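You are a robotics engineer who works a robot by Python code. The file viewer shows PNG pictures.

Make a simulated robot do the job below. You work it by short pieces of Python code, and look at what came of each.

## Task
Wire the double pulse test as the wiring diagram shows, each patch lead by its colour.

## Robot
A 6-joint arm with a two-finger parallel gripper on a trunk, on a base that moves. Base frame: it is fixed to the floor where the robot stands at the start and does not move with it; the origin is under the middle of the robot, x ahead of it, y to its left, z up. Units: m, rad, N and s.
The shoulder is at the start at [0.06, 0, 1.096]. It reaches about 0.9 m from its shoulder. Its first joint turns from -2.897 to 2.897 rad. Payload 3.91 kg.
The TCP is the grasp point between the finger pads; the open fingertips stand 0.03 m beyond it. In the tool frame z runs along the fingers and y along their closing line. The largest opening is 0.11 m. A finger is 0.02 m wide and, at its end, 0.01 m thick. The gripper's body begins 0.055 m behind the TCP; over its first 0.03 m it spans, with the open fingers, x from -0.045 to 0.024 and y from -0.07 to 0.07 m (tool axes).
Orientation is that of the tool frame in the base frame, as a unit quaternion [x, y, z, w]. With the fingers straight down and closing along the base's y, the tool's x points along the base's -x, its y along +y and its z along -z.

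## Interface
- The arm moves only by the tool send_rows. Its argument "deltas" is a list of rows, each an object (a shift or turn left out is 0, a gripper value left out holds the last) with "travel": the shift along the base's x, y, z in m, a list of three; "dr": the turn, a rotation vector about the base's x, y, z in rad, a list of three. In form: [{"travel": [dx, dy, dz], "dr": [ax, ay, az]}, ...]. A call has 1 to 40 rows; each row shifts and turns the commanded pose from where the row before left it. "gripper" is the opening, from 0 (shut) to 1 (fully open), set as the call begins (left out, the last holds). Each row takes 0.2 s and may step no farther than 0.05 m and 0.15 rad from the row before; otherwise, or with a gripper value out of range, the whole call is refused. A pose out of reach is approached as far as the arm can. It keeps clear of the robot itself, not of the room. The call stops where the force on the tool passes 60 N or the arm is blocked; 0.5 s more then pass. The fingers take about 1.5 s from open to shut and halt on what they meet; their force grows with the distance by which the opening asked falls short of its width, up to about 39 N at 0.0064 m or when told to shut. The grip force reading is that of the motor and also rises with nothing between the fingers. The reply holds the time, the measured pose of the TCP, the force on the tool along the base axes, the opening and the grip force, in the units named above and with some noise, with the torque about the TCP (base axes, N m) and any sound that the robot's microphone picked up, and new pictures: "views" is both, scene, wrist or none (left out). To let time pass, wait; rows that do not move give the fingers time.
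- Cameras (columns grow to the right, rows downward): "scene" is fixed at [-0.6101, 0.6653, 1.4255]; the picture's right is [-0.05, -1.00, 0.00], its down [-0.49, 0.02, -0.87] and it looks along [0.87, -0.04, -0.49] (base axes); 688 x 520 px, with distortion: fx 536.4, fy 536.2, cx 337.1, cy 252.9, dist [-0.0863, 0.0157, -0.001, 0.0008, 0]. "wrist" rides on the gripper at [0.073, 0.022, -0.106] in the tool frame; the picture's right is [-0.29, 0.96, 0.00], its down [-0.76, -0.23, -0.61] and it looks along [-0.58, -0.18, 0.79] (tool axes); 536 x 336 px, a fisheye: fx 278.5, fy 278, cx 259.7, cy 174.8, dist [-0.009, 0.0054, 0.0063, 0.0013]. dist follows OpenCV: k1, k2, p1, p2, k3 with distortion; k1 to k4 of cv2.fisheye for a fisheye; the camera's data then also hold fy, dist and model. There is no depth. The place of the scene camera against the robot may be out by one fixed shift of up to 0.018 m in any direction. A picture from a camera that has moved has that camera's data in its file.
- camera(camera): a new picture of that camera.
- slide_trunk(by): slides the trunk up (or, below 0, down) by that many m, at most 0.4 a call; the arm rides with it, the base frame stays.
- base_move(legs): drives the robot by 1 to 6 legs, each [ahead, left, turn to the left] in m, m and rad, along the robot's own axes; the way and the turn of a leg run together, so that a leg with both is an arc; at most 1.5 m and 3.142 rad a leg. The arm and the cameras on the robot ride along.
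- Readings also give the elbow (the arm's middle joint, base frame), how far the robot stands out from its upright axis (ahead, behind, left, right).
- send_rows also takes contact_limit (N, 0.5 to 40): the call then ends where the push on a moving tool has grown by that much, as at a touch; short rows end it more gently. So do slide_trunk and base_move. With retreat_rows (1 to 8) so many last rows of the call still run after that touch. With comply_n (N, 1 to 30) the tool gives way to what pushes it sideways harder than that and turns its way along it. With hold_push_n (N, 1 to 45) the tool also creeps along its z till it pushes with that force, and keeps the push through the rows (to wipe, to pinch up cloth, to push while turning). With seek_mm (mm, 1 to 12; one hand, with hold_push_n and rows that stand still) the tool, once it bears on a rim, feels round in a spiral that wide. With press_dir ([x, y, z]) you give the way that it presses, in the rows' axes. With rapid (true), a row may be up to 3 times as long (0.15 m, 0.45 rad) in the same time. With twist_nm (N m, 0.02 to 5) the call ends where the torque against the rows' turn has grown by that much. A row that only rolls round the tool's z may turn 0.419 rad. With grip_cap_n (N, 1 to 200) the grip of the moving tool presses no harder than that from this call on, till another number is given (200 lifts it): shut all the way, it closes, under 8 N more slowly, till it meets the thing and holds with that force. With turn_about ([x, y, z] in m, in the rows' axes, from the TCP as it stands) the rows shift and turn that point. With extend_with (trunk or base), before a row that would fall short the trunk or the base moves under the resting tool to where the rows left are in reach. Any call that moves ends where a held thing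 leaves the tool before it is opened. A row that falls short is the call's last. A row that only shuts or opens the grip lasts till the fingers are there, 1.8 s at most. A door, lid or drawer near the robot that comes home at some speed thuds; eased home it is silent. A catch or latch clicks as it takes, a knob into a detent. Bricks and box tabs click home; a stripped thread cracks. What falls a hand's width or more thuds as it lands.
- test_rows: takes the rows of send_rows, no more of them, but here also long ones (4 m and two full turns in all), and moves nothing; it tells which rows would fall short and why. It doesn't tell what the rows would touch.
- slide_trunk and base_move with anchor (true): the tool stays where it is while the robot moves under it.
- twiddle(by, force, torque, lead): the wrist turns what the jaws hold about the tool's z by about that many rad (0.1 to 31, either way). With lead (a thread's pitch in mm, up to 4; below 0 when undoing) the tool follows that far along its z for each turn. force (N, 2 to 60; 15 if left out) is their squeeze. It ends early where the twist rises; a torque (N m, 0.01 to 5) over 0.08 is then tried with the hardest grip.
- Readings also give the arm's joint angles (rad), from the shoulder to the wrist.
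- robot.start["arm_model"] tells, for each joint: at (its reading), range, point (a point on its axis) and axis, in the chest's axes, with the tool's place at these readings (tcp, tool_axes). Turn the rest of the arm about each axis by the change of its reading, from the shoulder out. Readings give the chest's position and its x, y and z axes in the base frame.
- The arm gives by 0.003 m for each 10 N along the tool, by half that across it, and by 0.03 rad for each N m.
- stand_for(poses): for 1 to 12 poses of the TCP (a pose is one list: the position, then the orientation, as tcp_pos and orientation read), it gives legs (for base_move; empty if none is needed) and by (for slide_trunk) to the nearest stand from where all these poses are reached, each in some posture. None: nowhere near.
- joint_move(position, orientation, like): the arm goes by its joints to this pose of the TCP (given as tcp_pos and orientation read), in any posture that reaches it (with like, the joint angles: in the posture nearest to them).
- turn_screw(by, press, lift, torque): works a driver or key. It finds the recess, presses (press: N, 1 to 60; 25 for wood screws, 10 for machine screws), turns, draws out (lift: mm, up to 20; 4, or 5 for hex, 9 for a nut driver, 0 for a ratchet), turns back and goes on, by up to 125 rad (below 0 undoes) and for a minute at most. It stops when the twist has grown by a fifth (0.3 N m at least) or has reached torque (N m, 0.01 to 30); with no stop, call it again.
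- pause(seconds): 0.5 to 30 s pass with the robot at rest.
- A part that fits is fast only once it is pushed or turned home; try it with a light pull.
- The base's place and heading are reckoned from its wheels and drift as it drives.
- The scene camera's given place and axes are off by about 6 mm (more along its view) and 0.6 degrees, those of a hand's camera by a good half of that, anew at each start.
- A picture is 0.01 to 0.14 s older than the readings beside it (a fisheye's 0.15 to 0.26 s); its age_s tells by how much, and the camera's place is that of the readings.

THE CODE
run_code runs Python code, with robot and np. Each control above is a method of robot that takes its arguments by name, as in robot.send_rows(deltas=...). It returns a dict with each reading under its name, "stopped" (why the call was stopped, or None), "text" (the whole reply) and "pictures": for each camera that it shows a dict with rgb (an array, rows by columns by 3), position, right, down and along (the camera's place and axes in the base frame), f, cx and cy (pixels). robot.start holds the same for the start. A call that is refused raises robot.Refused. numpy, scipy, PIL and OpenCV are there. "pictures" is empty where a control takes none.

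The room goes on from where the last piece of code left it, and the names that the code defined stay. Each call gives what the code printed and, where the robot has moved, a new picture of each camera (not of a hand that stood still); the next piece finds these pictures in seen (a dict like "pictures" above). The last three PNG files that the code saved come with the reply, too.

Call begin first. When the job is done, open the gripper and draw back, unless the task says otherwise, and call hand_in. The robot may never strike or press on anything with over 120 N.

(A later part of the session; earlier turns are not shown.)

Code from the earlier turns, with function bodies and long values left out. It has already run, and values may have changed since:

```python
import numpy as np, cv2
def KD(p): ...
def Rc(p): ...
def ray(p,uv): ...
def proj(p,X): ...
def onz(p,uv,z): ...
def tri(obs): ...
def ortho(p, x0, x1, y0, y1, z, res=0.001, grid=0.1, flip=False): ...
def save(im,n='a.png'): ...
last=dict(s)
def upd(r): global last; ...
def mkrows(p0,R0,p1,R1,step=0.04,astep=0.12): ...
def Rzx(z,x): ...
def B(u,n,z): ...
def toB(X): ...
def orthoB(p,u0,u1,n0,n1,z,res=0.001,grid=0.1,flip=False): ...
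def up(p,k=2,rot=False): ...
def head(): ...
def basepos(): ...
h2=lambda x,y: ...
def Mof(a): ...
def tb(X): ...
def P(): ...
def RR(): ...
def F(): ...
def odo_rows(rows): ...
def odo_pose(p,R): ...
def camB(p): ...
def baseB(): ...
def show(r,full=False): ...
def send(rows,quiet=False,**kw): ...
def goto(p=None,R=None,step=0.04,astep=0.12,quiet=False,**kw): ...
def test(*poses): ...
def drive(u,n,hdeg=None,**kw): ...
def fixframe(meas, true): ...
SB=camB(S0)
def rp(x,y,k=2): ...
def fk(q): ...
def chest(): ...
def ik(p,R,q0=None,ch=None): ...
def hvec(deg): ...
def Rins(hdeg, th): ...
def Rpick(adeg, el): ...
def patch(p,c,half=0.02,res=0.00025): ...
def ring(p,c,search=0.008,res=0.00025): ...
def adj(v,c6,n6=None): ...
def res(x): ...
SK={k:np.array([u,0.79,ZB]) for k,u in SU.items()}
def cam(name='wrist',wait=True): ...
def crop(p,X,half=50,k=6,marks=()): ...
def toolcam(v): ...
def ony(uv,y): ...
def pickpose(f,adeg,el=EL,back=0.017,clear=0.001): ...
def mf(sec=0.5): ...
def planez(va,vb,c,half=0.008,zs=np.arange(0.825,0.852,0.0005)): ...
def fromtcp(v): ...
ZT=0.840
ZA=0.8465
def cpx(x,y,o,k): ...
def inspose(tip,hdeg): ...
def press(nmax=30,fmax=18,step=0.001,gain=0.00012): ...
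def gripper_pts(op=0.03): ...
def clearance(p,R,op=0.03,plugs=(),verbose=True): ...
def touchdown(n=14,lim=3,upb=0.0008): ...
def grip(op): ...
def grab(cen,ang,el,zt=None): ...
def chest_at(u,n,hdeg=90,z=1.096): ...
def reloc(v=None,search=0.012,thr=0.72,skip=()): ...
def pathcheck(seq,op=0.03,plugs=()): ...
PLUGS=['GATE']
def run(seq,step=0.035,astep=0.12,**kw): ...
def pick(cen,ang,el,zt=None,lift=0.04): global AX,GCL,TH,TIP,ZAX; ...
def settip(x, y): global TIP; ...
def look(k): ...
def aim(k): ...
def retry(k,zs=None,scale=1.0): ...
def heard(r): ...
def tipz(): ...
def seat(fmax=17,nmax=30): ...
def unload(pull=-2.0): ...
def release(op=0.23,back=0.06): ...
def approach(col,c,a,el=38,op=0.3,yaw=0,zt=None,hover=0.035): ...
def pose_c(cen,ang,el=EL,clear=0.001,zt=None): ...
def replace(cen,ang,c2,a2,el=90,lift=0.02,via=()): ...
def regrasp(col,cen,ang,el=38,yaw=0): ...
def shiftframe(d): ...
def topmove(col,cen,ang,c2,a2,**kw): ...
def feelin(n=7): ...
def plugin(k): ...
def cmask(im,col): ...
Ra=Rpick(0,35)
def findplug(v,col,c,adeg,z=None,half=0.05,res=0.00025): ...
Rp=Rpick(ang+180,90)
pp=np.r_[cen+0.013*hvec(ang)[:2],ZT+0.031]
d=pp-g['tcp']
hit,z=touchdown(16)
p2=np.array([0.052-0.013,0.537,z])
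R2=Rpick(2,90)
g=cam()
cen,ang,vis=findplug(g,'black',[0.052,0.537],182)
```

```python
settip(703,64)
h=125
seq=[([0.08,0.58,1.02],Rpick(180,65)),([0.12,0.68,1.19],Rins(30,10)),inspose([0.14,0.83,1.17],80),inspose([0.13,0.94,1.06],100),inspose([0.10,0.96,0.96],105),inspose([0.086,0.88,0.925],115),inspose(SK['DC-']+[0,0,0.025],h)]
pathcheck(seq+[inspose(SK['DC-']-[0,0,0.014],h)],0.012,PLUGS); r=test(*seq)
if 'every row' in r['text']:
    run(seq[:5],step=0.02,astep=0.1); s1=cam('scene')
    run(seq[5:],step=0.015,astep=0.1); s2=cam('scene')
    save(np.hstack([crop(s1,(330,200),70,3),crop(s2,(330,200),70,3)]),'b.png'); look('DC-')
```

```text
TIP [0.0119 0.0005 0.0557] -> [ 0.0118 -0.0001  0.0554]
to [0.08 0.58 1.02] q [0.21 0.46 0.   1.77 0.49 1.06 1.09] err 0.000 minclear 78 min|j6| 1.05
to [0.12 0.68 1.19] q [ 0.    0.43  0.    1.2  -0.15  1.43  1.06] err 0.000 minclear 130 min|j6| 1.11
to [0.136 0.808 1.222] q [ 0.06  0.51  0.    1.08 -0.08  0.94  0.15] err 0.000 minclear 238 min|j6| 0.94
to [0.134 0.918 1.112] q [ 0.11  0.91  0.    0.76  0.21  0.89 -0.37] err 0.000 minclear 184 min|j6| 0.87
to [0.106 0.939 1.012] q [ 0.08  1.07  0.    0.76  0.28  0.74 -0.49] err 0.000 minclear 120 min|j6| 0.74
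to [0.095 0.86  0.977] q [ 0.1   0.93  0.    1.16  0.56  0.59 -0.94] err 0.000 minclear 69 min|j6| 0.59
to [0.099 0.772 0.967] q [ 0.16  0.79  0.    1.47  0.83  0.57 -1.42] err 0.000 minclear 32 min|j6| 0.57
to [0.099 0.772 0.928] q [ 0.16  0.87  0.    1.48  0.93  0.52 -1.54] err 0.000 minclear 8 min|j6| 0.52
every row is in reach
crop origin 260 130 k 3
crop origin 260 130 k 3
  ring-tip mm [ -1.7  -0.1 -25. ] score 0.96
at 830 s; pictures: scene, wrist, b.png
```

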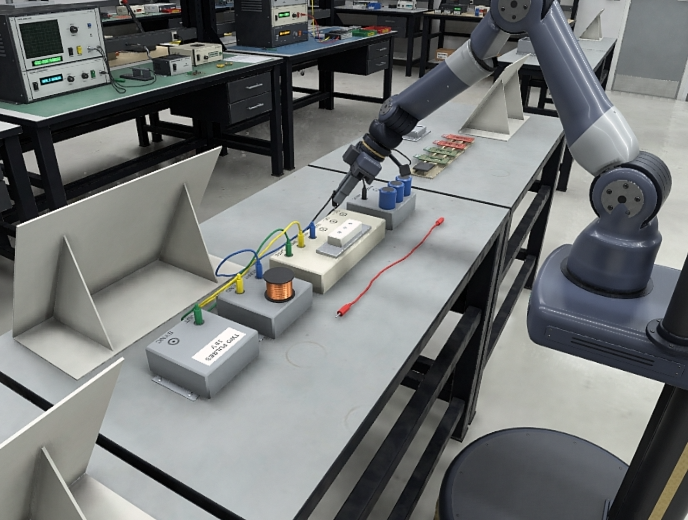

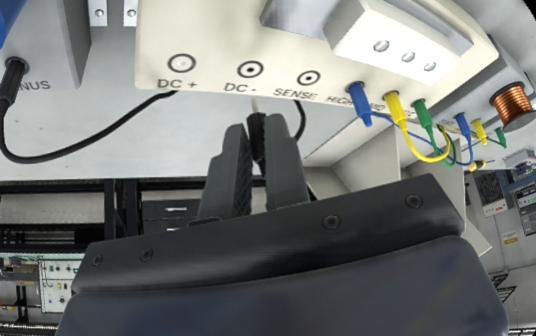

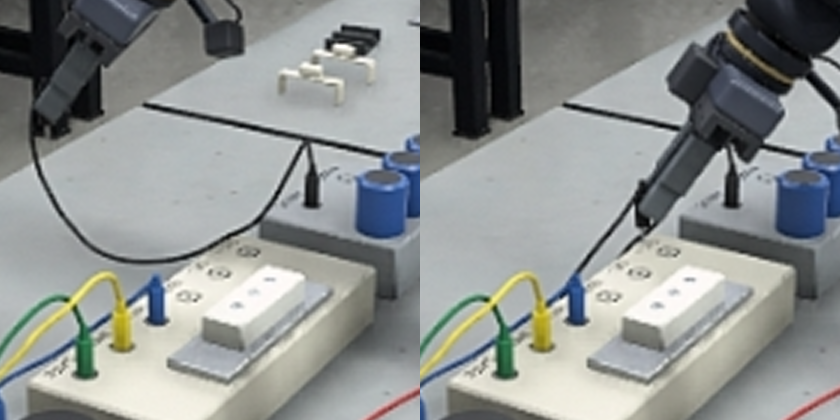

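```python
ok=plugin('DC-'); print(ok)
```

```text
ring-tip mm [ -1.6  -0.1 -25. ] score 0.95
  ring-tip mm [-0.3  0.4 -4.3] score 0.88
  stopped True F [0.1 0.9 0. ]
  ring-tip mm [ 0.6 -0.5  1.9] score 0.81
  tip z 0.8880544469170396 0.8886409165745371
crop origin 225 73 k 8
888.6 [0.1 0.4 0.2] | 888.4 [-0.6  0.   1.9] | 888.1 [-0.8  0.8  3.2] | 888.0 [-0.9  2.6  3.4] | 887.5 [-1.9  1.2  4.9] | 884.3 [-0.9  3.   2.9] | 
884.3/3 883.8/3 882.1/3 881.7/4 881.2/5 880.5/7 880.3/8 879.5/10 879.2/11 876.1/9 ['heard: snap'] 875.3/9 875.2/10 875.2/12 875.2/16 875.1/19 F [-0.2 -0.5 18.5] open 0.0107
crop origin 225 82 k 8
 pull 875.1/5.5 875.1/2.6 875.2/1.8 875.2/-0.0 875.2/-3.1 back 875.2 [-0.8 -0.8  1.2]
True
at 859 s; pictures: scene, wrist, a.png
```

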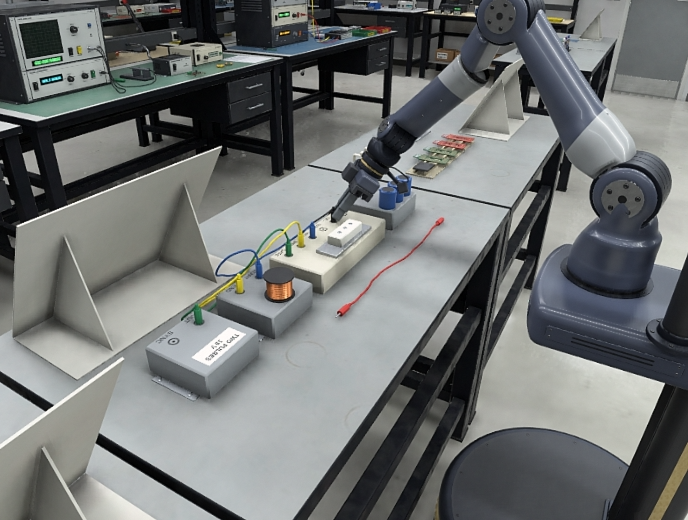

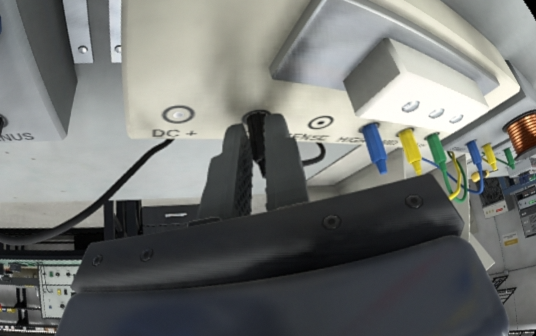

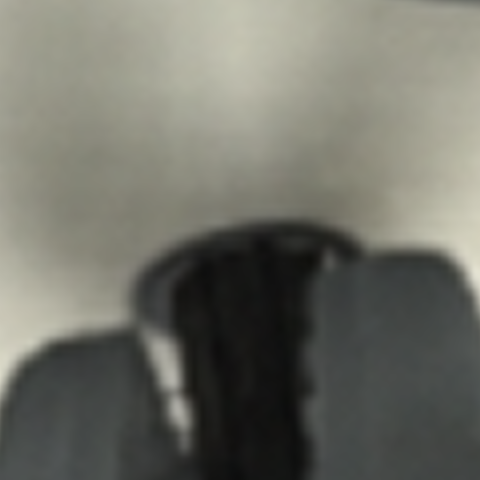

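```python
release(0.22); PLUGS.append('DC-')
run([(P()+[0,0,0.08],RR()),([0.2,0.68,1.09],Rins(150,5))])
cen,ang=approach('red',[0.305,0.605],-3,35,yaw=8)
```

```text
opening 0.0237 grip 0.1
clear: [(21, 'body', 'cap'), (21, 'body', 'table'), (26, 'body', 'bridge'), (30, 'body', 'caps')]
red centre [0.3033 0.6061] ang -1.8 len 34.1 wid 13.5
at 870 s; pictures: scene, wrist, b.png
```

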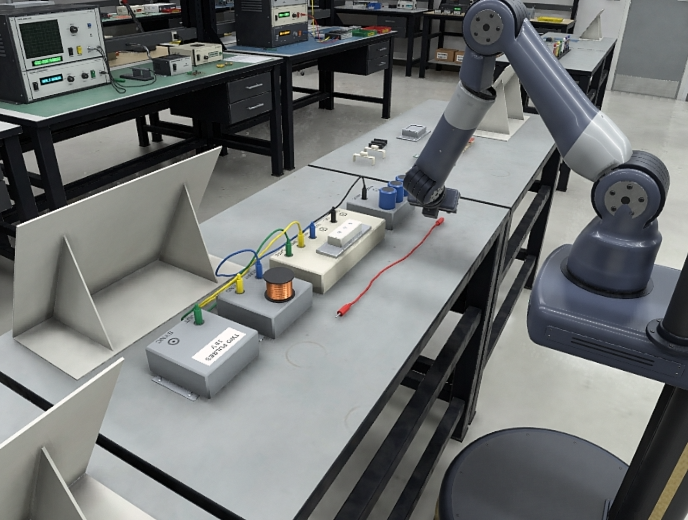

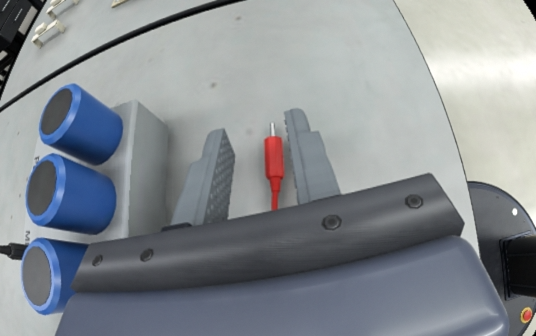

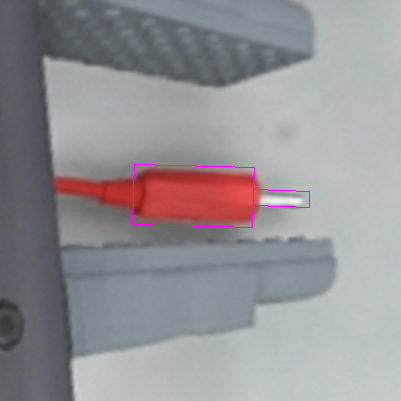

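```python
clearance(*pose_c(cen,ang+1.5,35),plugs=PLUGS)
pick(cen,ang+1.5,35)
```

```text
clear: [(12, 'body', 'cap'), (15, 'body', 'bridge'), (21, 'body', 'table'), (23, 'body', 'caps')]
touch True z err mm 0.6 xy err [ 1.9697 -0.6556]
opening 0.0108 grip 38.6
TH 35.18743742212718 TIP [0.0142 0.0005 0.0526] px [252.6433  96.4157] open 0.0108
crop origin 225 90 k 8
crop origin 225 90 k 8
at 878 s; pictures: scene, wrist, a.png
```

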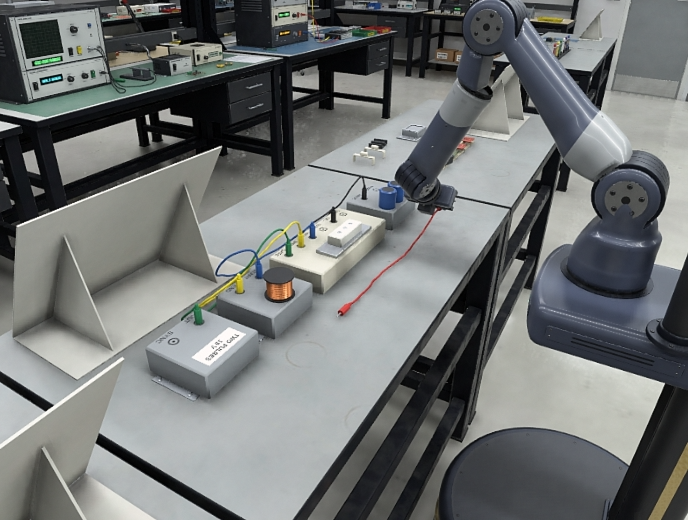

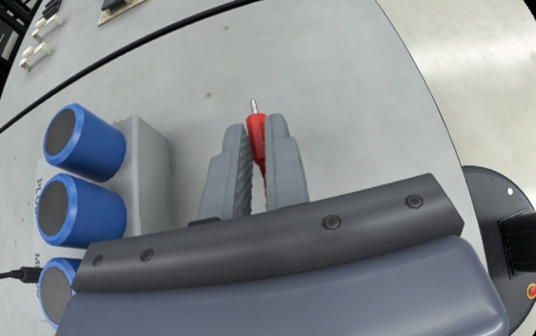

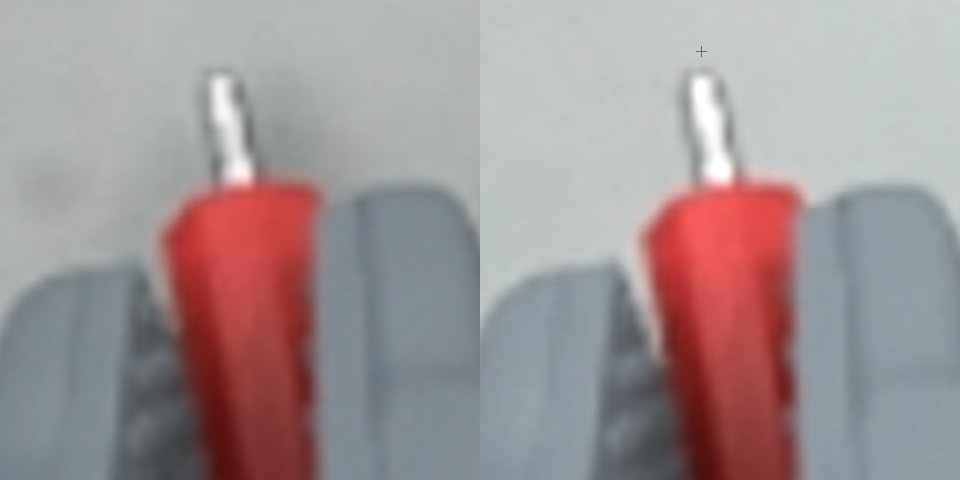

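```python
settip(700,69)
h=168
seq=[([0.33,0.53,0.91],Ra),([0.60,0.515,0.91],Ra),([0.48,0.55,1.02],Rpick(0,65)),([0.38,0.63,1.11],Rins(175,10)),inspose([0.33,0.72,1.05],h),inspose([0.312,0.79,0.98],h),inspose(SK['PLUS']+[0,0,0.025],h)]
pathcheck(seq+[inspose(SK['PLUS']-[0,0,0.014],h)],0.012,PLUGS); r=test(*seq)
if 'every row' in r['text']:
    run(seq[:2],step=0.02); s1=cam('scene')
    run(seq[2:],step=0.02,astep=0.1); s2=cam('scene')
    save(np.hstack([crop(s1,(400,220),70,3),crop(s2,(400,220),70,3)]),'b.png'); look('PLUS')
```

```text
TIP [0.0142 0.0005 0.0526] -> [0.0131 0.0002 0.051 ]
to [0.33 0.53 0.91] q [ 0.23  0.86  0.    1.97 -1.57  0.92 -0.39] err 0.000 minclear 25 min|j6| 0.92
to [0.6   0.515 0.91 ] q [ 0.84  1.    0.    1.51 -1.85  0.61 -0.76] err 0.000 minclear 65 min|j6| 0.61
to [0.48 0.55 1.02] q [ 0.73  0.63  0.    1.49 -0.47  0.77 -2.  ] err 0.000 minclear 83 min|j6| 0.53
to [0.38 0.63 1.11] q [ 0.66  0.68  0.    1.05  0.15  1.5  -2.16] err 0.000 minclear 149 min|j6| 0.87
to [0.348 0.716 1.099] q [ 0.66  0.97  0.    0.7   0.55  1.75 -2.  ] err 0.000 minclear 131 min|j6| 1.54
to [0.33  0.786 1.029] q [ 0.57  1.2   0.    0.45  0.57  1.71 -1.92] err 0.000 minclear 67 min|j6| 1.71
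to [0.33  0.786 0.964] q [ 0.57  1.27  0.    0.51  0.57  1.6  -1.99] err 0.000 minclear 23 min|j6| 1.60
to [0.33  0.786 0.925] q [ 0.57  1.33  0.    0.52  0.57  1.55 -2.02] err 0.000 minclear 5 min|j6| 1.55
every row is in reach
crop origin 330 150 k 3
crop origin 330 150 k 3
  ring-tip mm [  0.4   0.4 -24.1] score 0.91
at 894 s; pictures: scene, wrist, b.png
```

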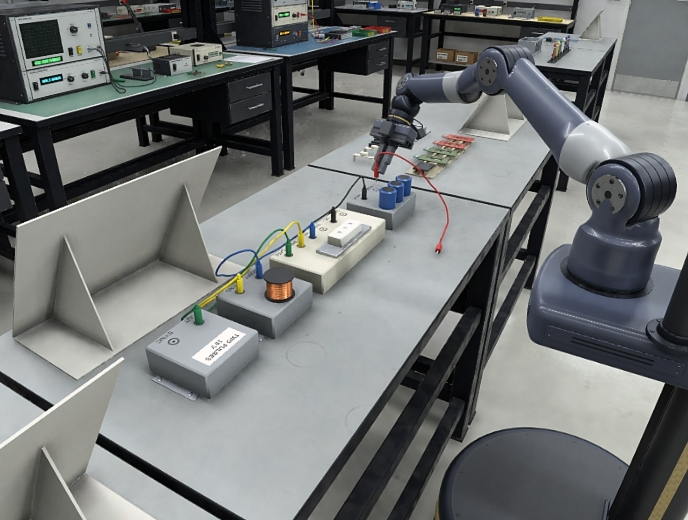

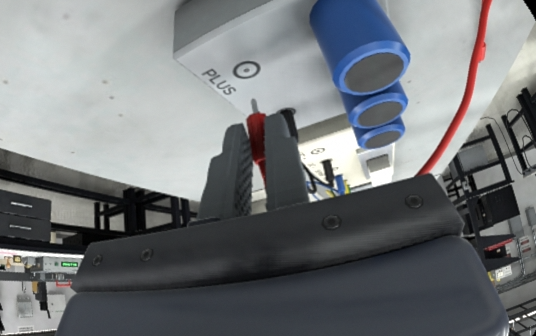

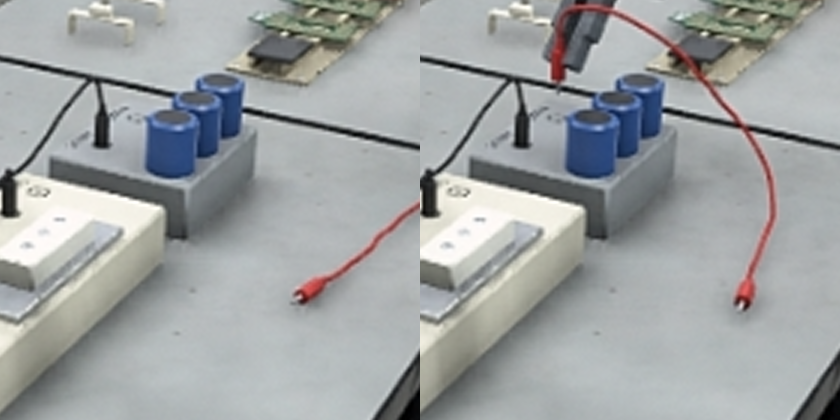

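```python
ok=plugin('PLUS'); print(ok)
```

```text
ring-tip mm [  0.3   0.5 -24.1] score 0.92
  ring-tip mm [-0.7 -1.3 -5.8] score 0.82
  ring-tip mm [ 0.5  0.7 -5.7] score 0.83
  stopped True F [ 1.5 -0.4  0.5]
  ring-tip mm [ 0.4 -0.7 -0.4] score 0.74
  tip z 0.890389845520187 0.891152331594065
crop origin 225 73 k 8
891.2 [ 1.4 -1.1  0.2] | 890.2 [-0.1 -0.9  1.5] | 887.7 [ 0.5 -1.2  1.3] | 887.4 [ 0.7 -0.6  1.7] | 886.6 [ 0.9 -0.5  2.8] | 886.2 [ 0.8 -0.8  3.5] | 
886.2/3 885.1/2 884.2/3 883.7/4 883.0/5 882.2/8 882.0/8 882.2/10 881.8/12 ['heard: snap'] 879.4/9 877.0/9 876.9/10 876.9/14 876.9/15 876.9/18 F [ 0.3 -1.7 17.8] open 0.0106
crop origin 225 82 k 8
 pull 876.9/4.3 876.9/4.9 876.9/0.2 877.0/-3.3 back 876.9 [-0.5  2.3  2.5]
True
at 924 s; pictures: scene, wrist, a.png
```

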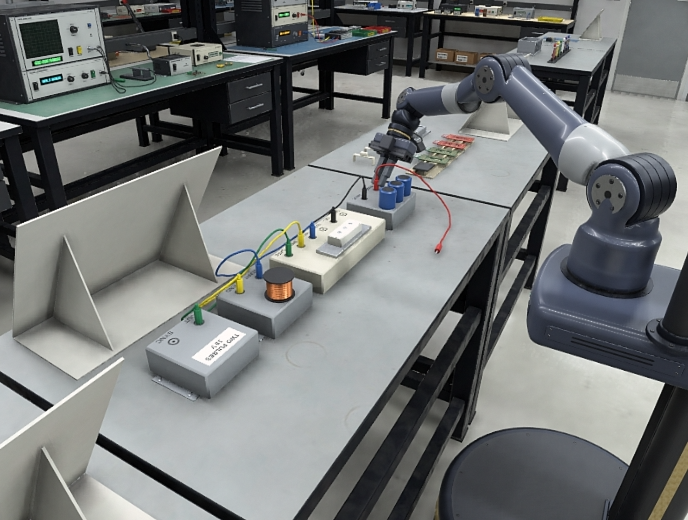

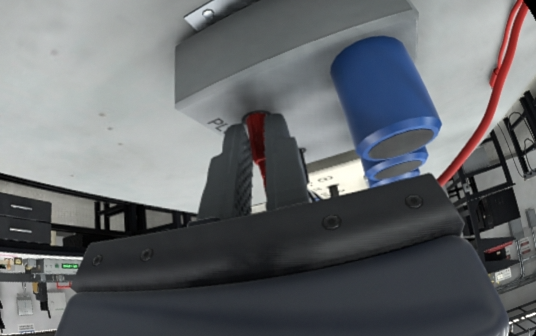

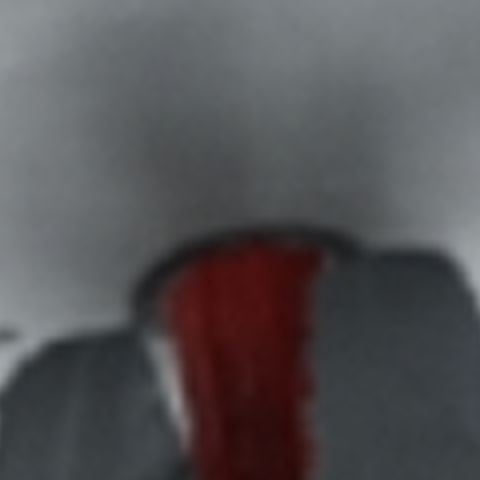

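```python
release(0.22,0.09); PLUGS.append('PLUS'); s1=cam('scene')
run([(P()+[0,-0.01,0.09],RR()),([0.28,0.66,1.12],Rins(130,10)),([0.19,0.56,1.08],Rins(90,-10))],gripper=1.0)
va=cam(); save(np.hstack([crop(s1,(400,200),60,3),ortho(va,0.0,0.45,0.46,0.7127,ZA,0.0007,0.05)[:360]]),'b.png')
c0=onz(SB,(439,247),ZA); cen,ang,vis=findplug(va,'red',c0,190)
```

```text
opening 0.0249 grip 0.0
crop origin 340 140 k 3
red centre [0.1688 0.5602] ang -172.3 len 32.4 wid 13.7
at 933 s; pictures: scene, wrist, b.png
```

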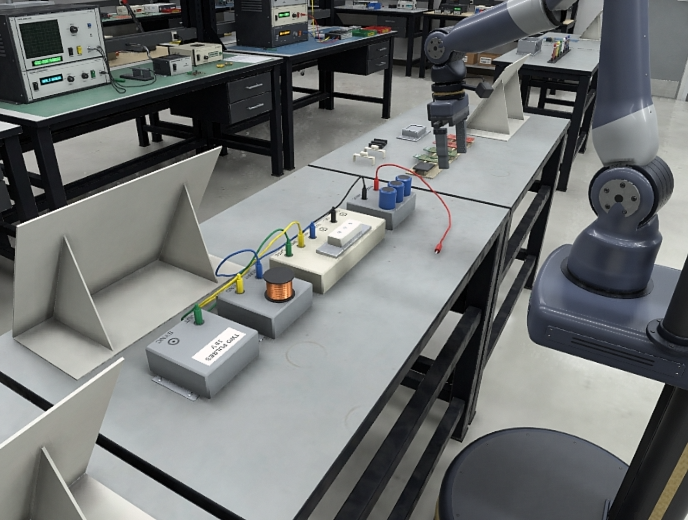

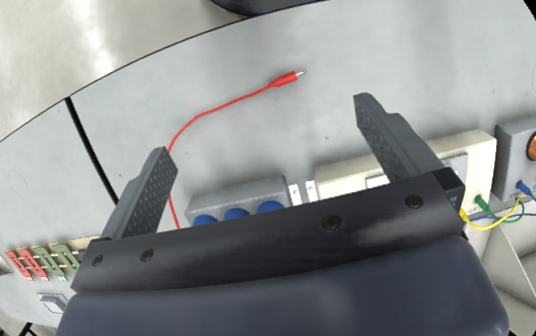

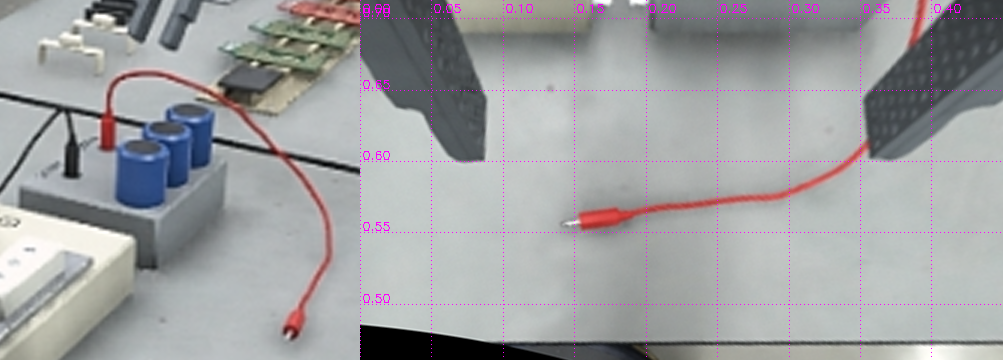

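```python
run([([0.18,0.55,1.06],Rins(50,0)),([0.18,0.555,1.04],Rins(8,0))],gripper=0.3)
regrasp('red',cen,ang,35)
```

```text
clear: [(21, 'body', 'table'), (41, 'body', 'cap'), (52, 'neck', 'table'), (52, 'body', 'caps')]
red centre [0.1672 0.5593] ang -171.7 len 34.7 wid 13.0
touch True z err mm -0.1 xy err [-0.2232 -1.047 ]
opening 0.0109 grip 38.9
TH 35.05055250822642 TIP [0.0135 0.0005 0.0551] px [253.1085  96.0267] open 0.0109
crop origin 225 90 k 8
crop origin 225 90 k 8
at 949 s; pictures: scene, wrist, b.png, a.png
```

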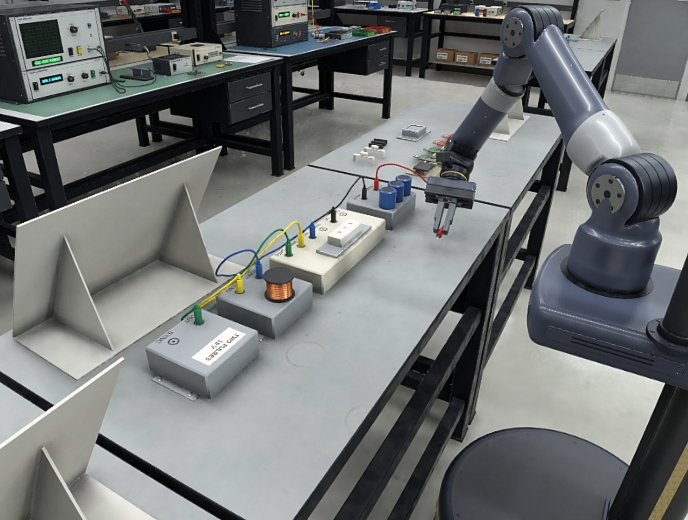

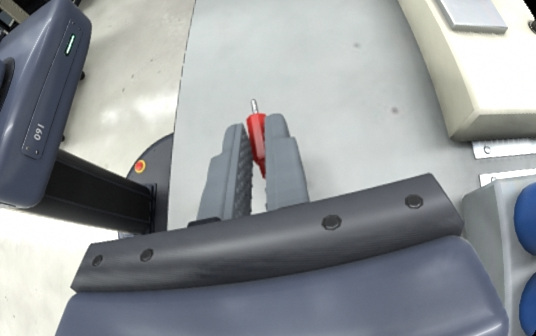

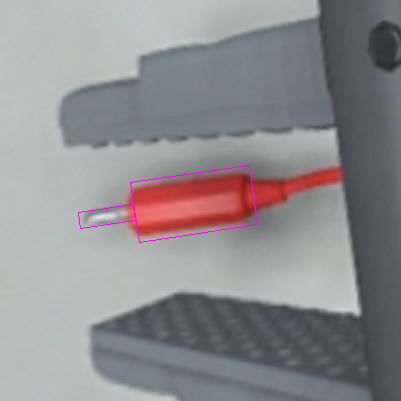

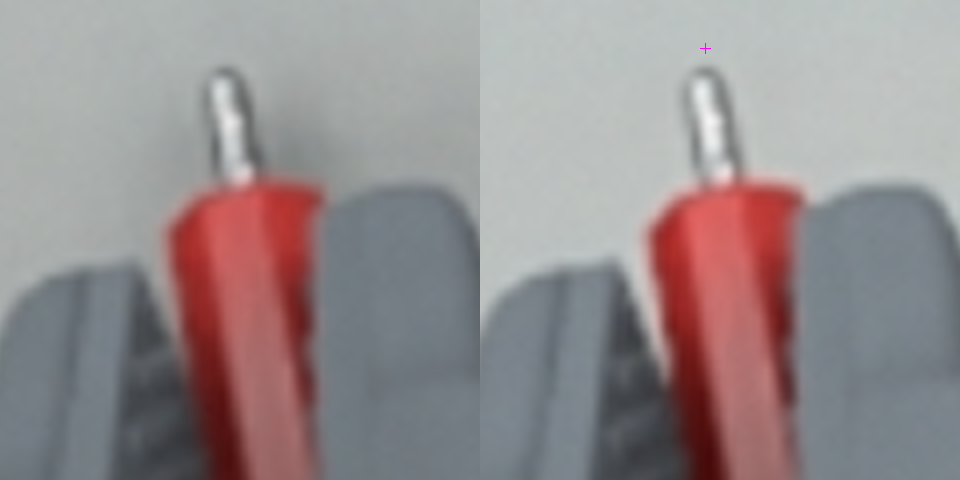

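```python
settip(703,66)
for hh in (100,110,120):
    print(hh,end=' '); clearance(*inspose(SK['DC+']-[0,0,0.014],hh),0.024,PLUGS)
h=110
seq=[([0.24,0.58,1.03],Rpick(188,65)),([0.28,0.69,1.2],Rins(35,10)),inspose([0.26,0.84,1.18],80),inspose([0.19,0.94,1.07],95),inspose([0.145,0.95,0.97],100),inspose([0.132,0.88,0.935],105),inspose(SK['DC+']+[0,0,0.028],h)]
pathcheck(seq+[inspose(SK['DC+']-[0,0,0.014],h)],0.012,PLUGS); r=test(*seq)
if 'every row' in r['text']:
    run(seq[:2],step=0.02,astep=0.1); s0=cam('scene')
    run(seq[2:5],step=0.02,astep=0.1); s1=cam('scene')
    run(seq[5:],step=0.015,astep=0.1); s2=cam('scene')
    save(np.hstack([crop(x,(365,170),70,2) for x in (s0,s1,s2)]),'b.png'); look('DC+')
```

```text
TIP [0.0135 0.0005 0.0551] -> [0.0123 0.0001 0.0535]
100 clear: [(7, 'finger', 'bridge'), (12, 'finger', 'DC-'), (20, 'finger', 'sink'), (20, 'body', 'caps')]
110 clear: [(7, 'finger', 'bridge'), (16, 'finger', 'DC-'), (20, 'body', 'caps'), (21, 'finger', 'sink')]
120 clear: [(7, 'finger', 'bridge'), (17, 'finger', 'DC-'), (21, 'body', 'caps'), (24, 'body', 'MINUS')]
to [0.24 0.58 1.03] q [0.55 0.6  0.   1.51 0.34 1.33 0.75] err 0.000 minclear 51 min|j6| 1.33
to [0.28 0.69 1.2 ] q [ 0.34  0.52  0.    1.04 -0.1   1.44  0.63] err 0.000 minclear 122 min|j6| 1.35
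to [0.257 0.82  1.231] q [ 0.29  0.6   0.    0.92  0.08  1.01 -0.13] err 0.000 minclear 234 min|j6| 1.01
to [0.192 0.919 1.121] q [ 0.19  0.93  0.    0.71  0.2   0.93 -0.35] err 0.000 minclear 196 min|j6| 0.92
to [0.149 0.93  1.021] q [ 0.13  1.03  0.    0.81  0.26  0.72 -0.45] err 0.000 minclear 100 min|j6| 0.72
to [0.137 0.86  0.986] q [ 0.15  0.9   0.    1.18  0.46  0.53 -0.75] err 0.000 minclear 64 min|j6| 0.53
to [0.139 0.771 0.969] q [ 0.2   0.76  0.    1.53  0.79  0.43 -1.21] err 0.000 minclear 22 min|j6| 0.43
to [0.139 0.771 0.927] q [ 0.2   0.85  0.    1.53  0.96  0.37 -1.39] err 0.000 minclear 7 min|j6| 0.37
every row is in reach
crop origin 295 100 k 2
crop origin 295 100 k 2
crop origin 295 100 k 2
  ring-tip mm [  0.8  -0.2 -27. ] score 0.95
at 966 s; pictures: scene, wrist, b.png
```

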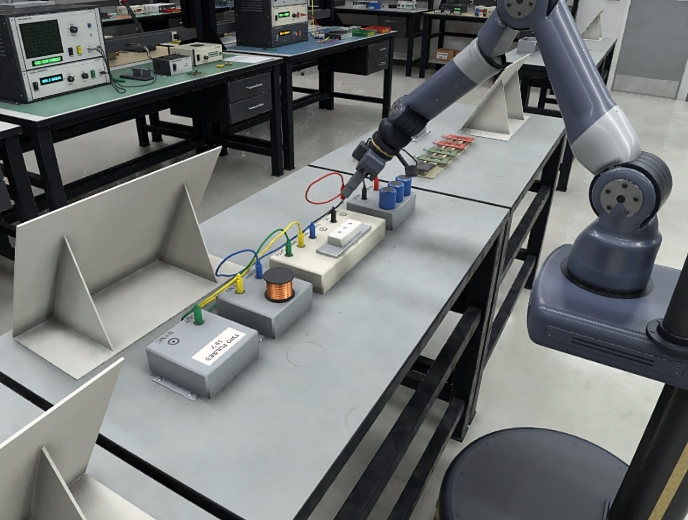

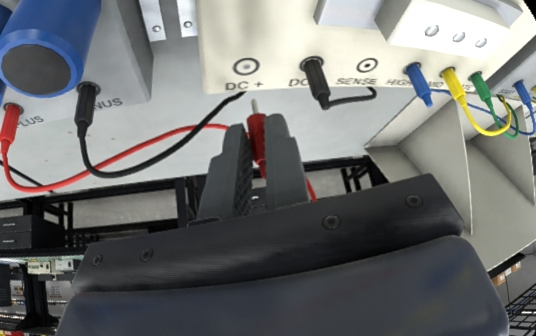

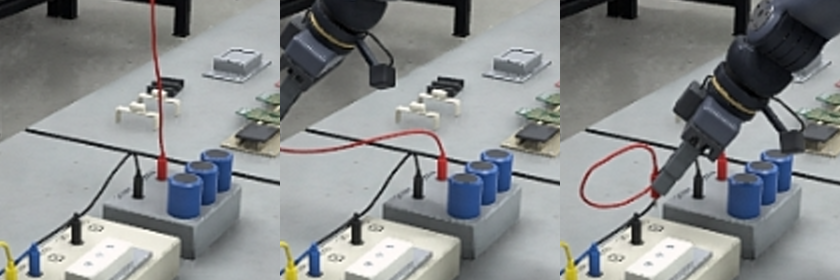

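```python
ok=plugin('DC+'); print(ok)
```

```text
ring-tip mm [  0.8  -0.2 -27. ] score 0.95
  ring-tip mm [ 1.4  0.  -5.3] score 0.89
  ring-tip mm [-0.5  1.7 -6.7] score 0.89
  stopped True F [-0.4 -0.7  0.5]
  ring-tip mm [ 0.1 -0.7  1.4] score 0.77
  tip z 0.8886288480021406 0.8881611695838552
crop origin 225 73 k 8
888.2 [ 0.5 -0.2  0.9] | 886.9 [-0.4 -1.1  0.4] | 888.4 [ 0.1 -1.9  1.6] | 888.0 [-0.6 -0.2  2.7] | 887.6 [ 0.  -1.7  3. ] | 887.5 [-0.8 -0.7  3.3] | 884.0 [-0.1 -1.9  2.6] | 
884.0/3 883.6/3 882.6/5 882.1/6 881.8/7 881.7/9 879.0/11 878.8/11 ['heard: snap'] 876.9/9 876.2/10 876.2/12 876.2/14 876.2/15 876.1/18 F [-0.5 -1.6 17.8] open 0.0109
crop origin 225 82 k 8
 pull 876.2/5.1 876.2/2.8 876.2/1.6 876.2/-0.6 876.2/-2.7 back 876.3 [2.4 1.5 1.8]
True
at 996 s; pictures: scene, wrist, a.png
```

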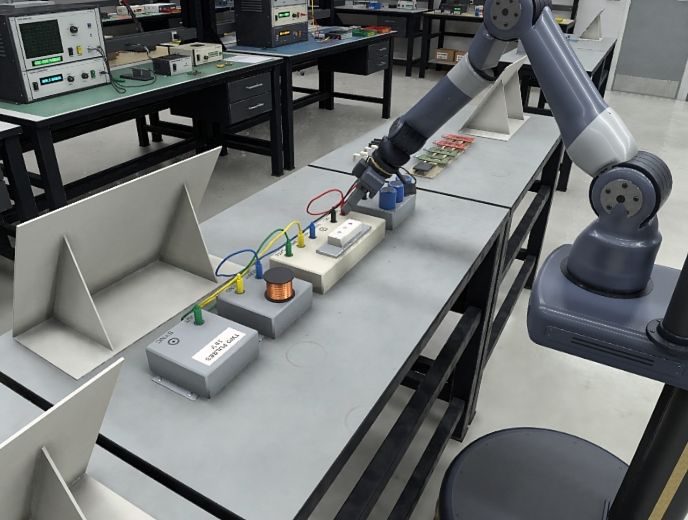

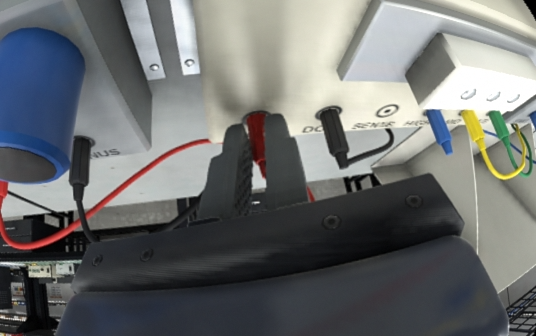

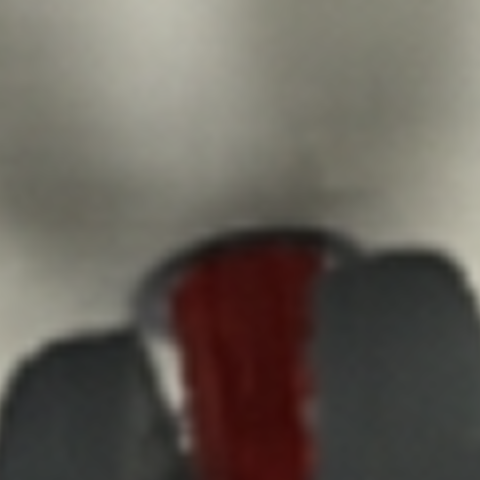

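```python
release(0.22,0.08); PLUGS.append('DC+')
run([(P()+[0,0,0.04],RR())])
ims=[]
for u_,hh in ((0.22,90),(0.0,90),(-0.27,95)):
    run([([u_,0.76,1.05],Rins(hh,12))],gripper=1.0)
    v=cam(); ims.append(up(v,2)[:380])
save(np.vstack(ims),'b.png')
```

```text
opening 0.0249 grip 0.0
at 1008 s; pictures: scene, wrist, b.png
```

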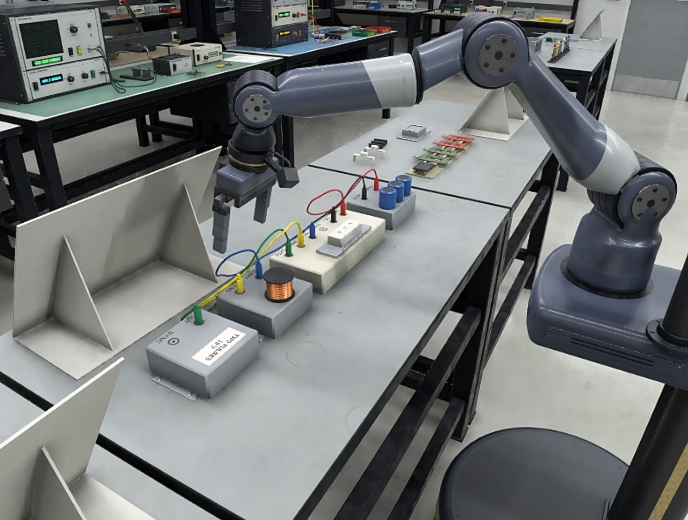

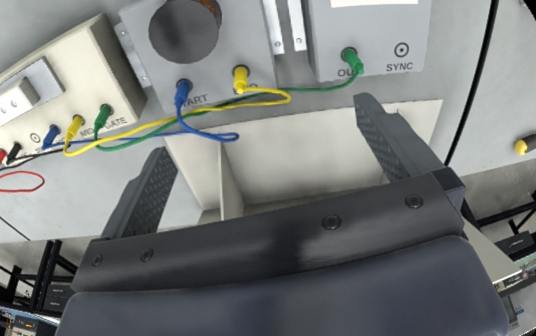

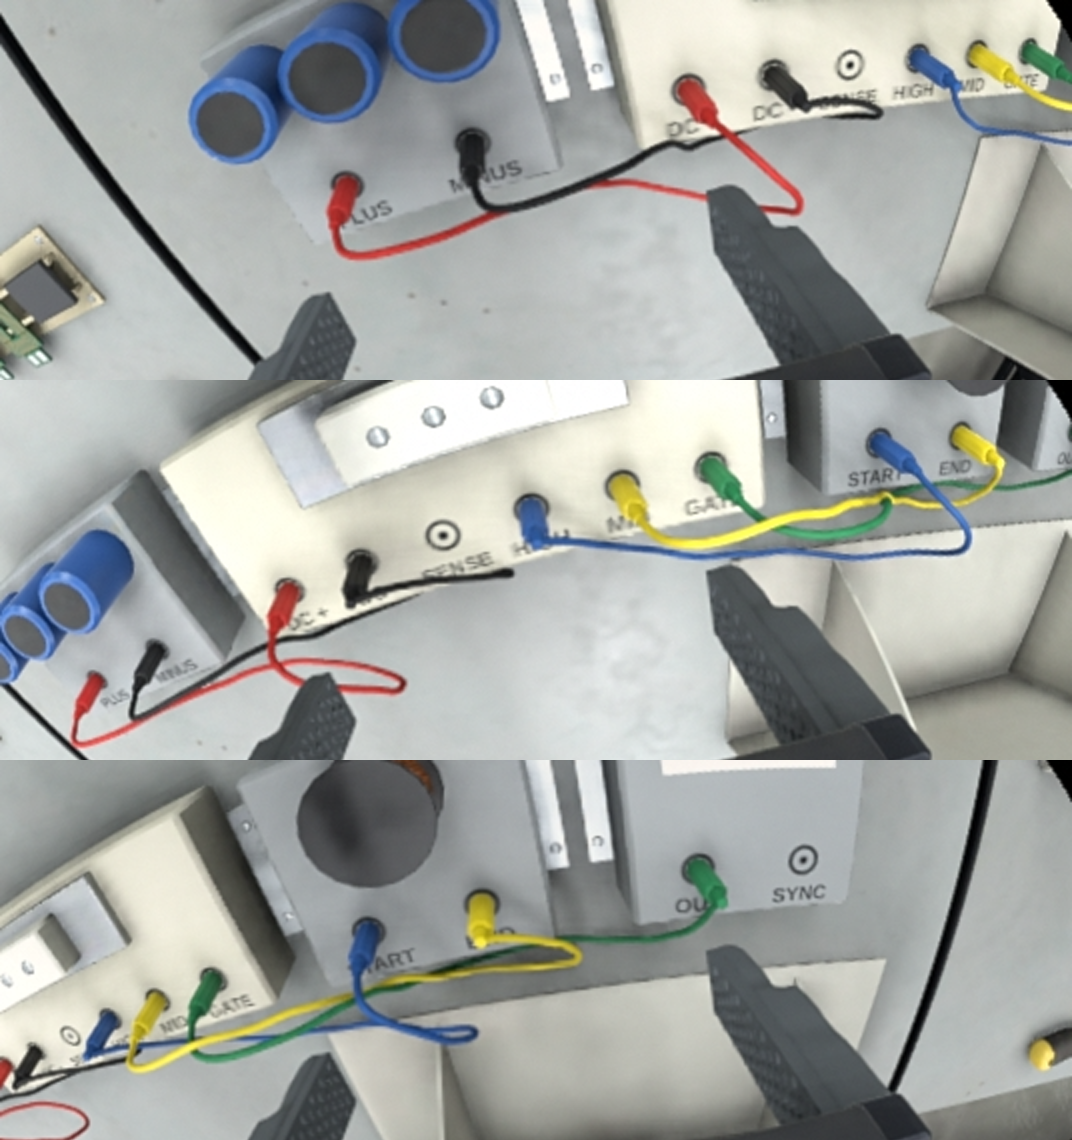

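```python
run([([-0.15,0.62,1.15],Rins(90,0)),([0.09,0.50,1.22],Rins(90,0))],gripper=1.0)
upd(robot.pause(seconds=3)); show(last)
sE=cam('scene')
save(np.vstack([cv2.resize(x['rgb'][60:440,0:540],None,fx=1.6,fy=1.6,interpolation=cv2.INTER_CUBIC) for x in (SB,sE)]),'b.png')
```

```text
t 1015.9 p [0.09   0.4999 1.222 ] z [-0.002  0.001 -1.   ] x [-0.001 -1.    -0.001] F [-0.8  0.5 -0.4] T [0.01, 0.02, 0.01] open 0.1101 grip 0.0 stop None
   J [0.01, -0.037, 0.0, 1.611, 0.002, 1.567, -0.012] base [0.0874 0.1482] 90.1 trunk [-0.537, 0.053]
   >> mean force: [-0.11, 0.08, 0.06]
at 1016 s; pictures: scene, wrist, b.png
```

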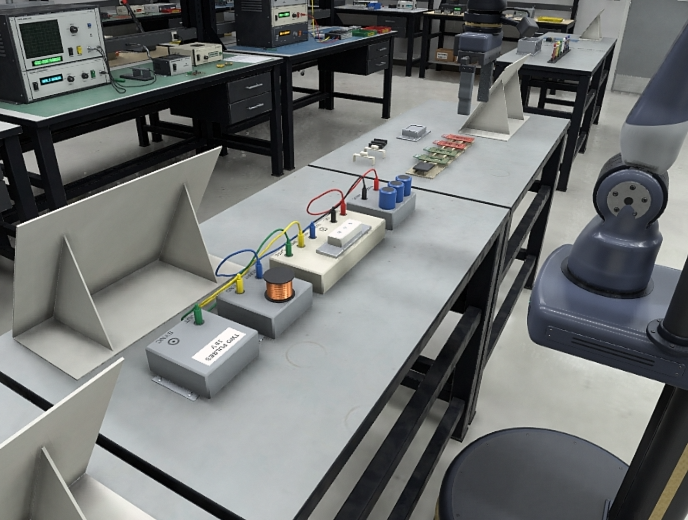

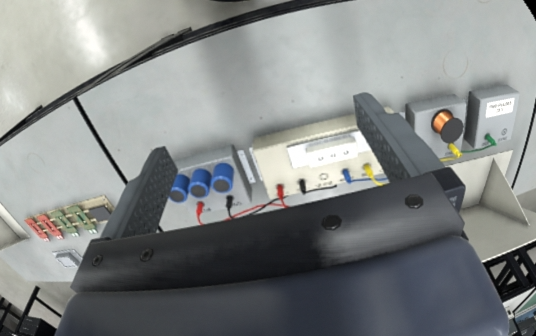

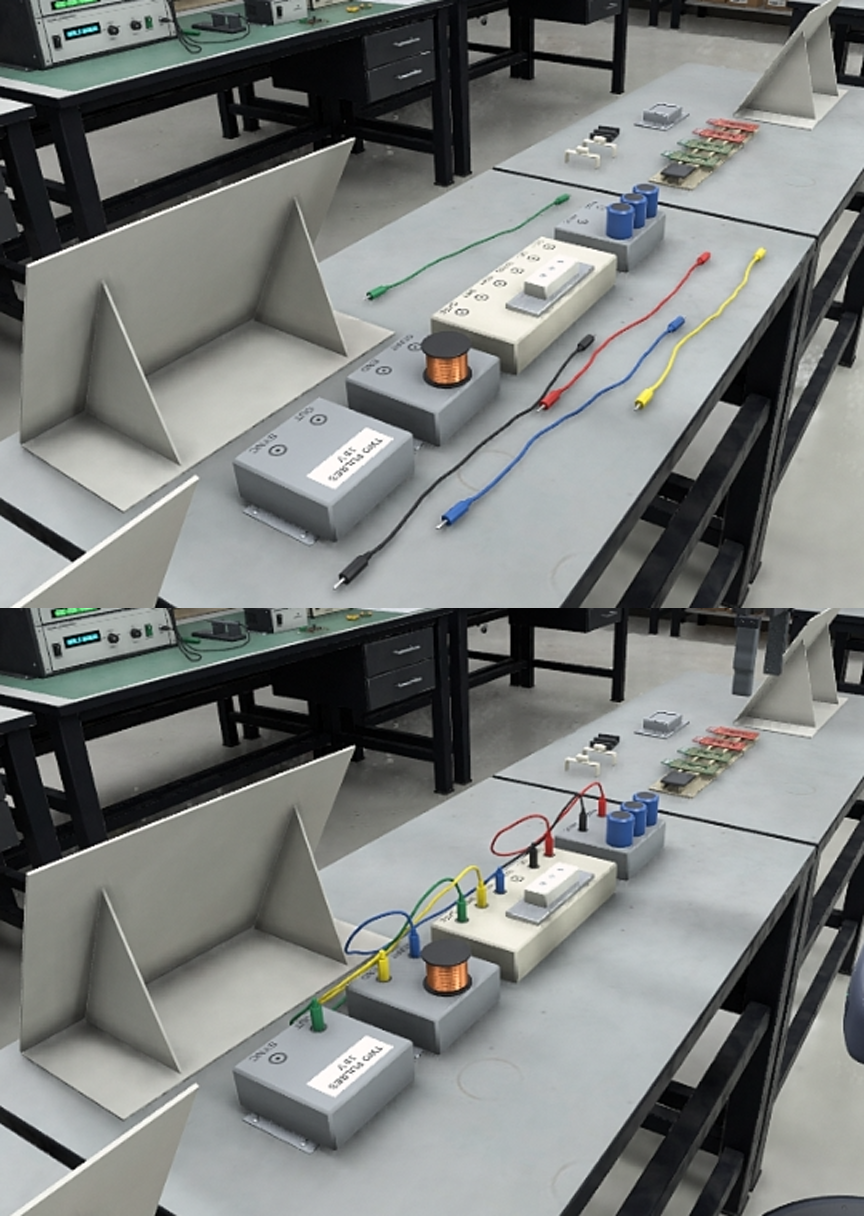

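Request:
hand_in()

```text
Handed in.
```

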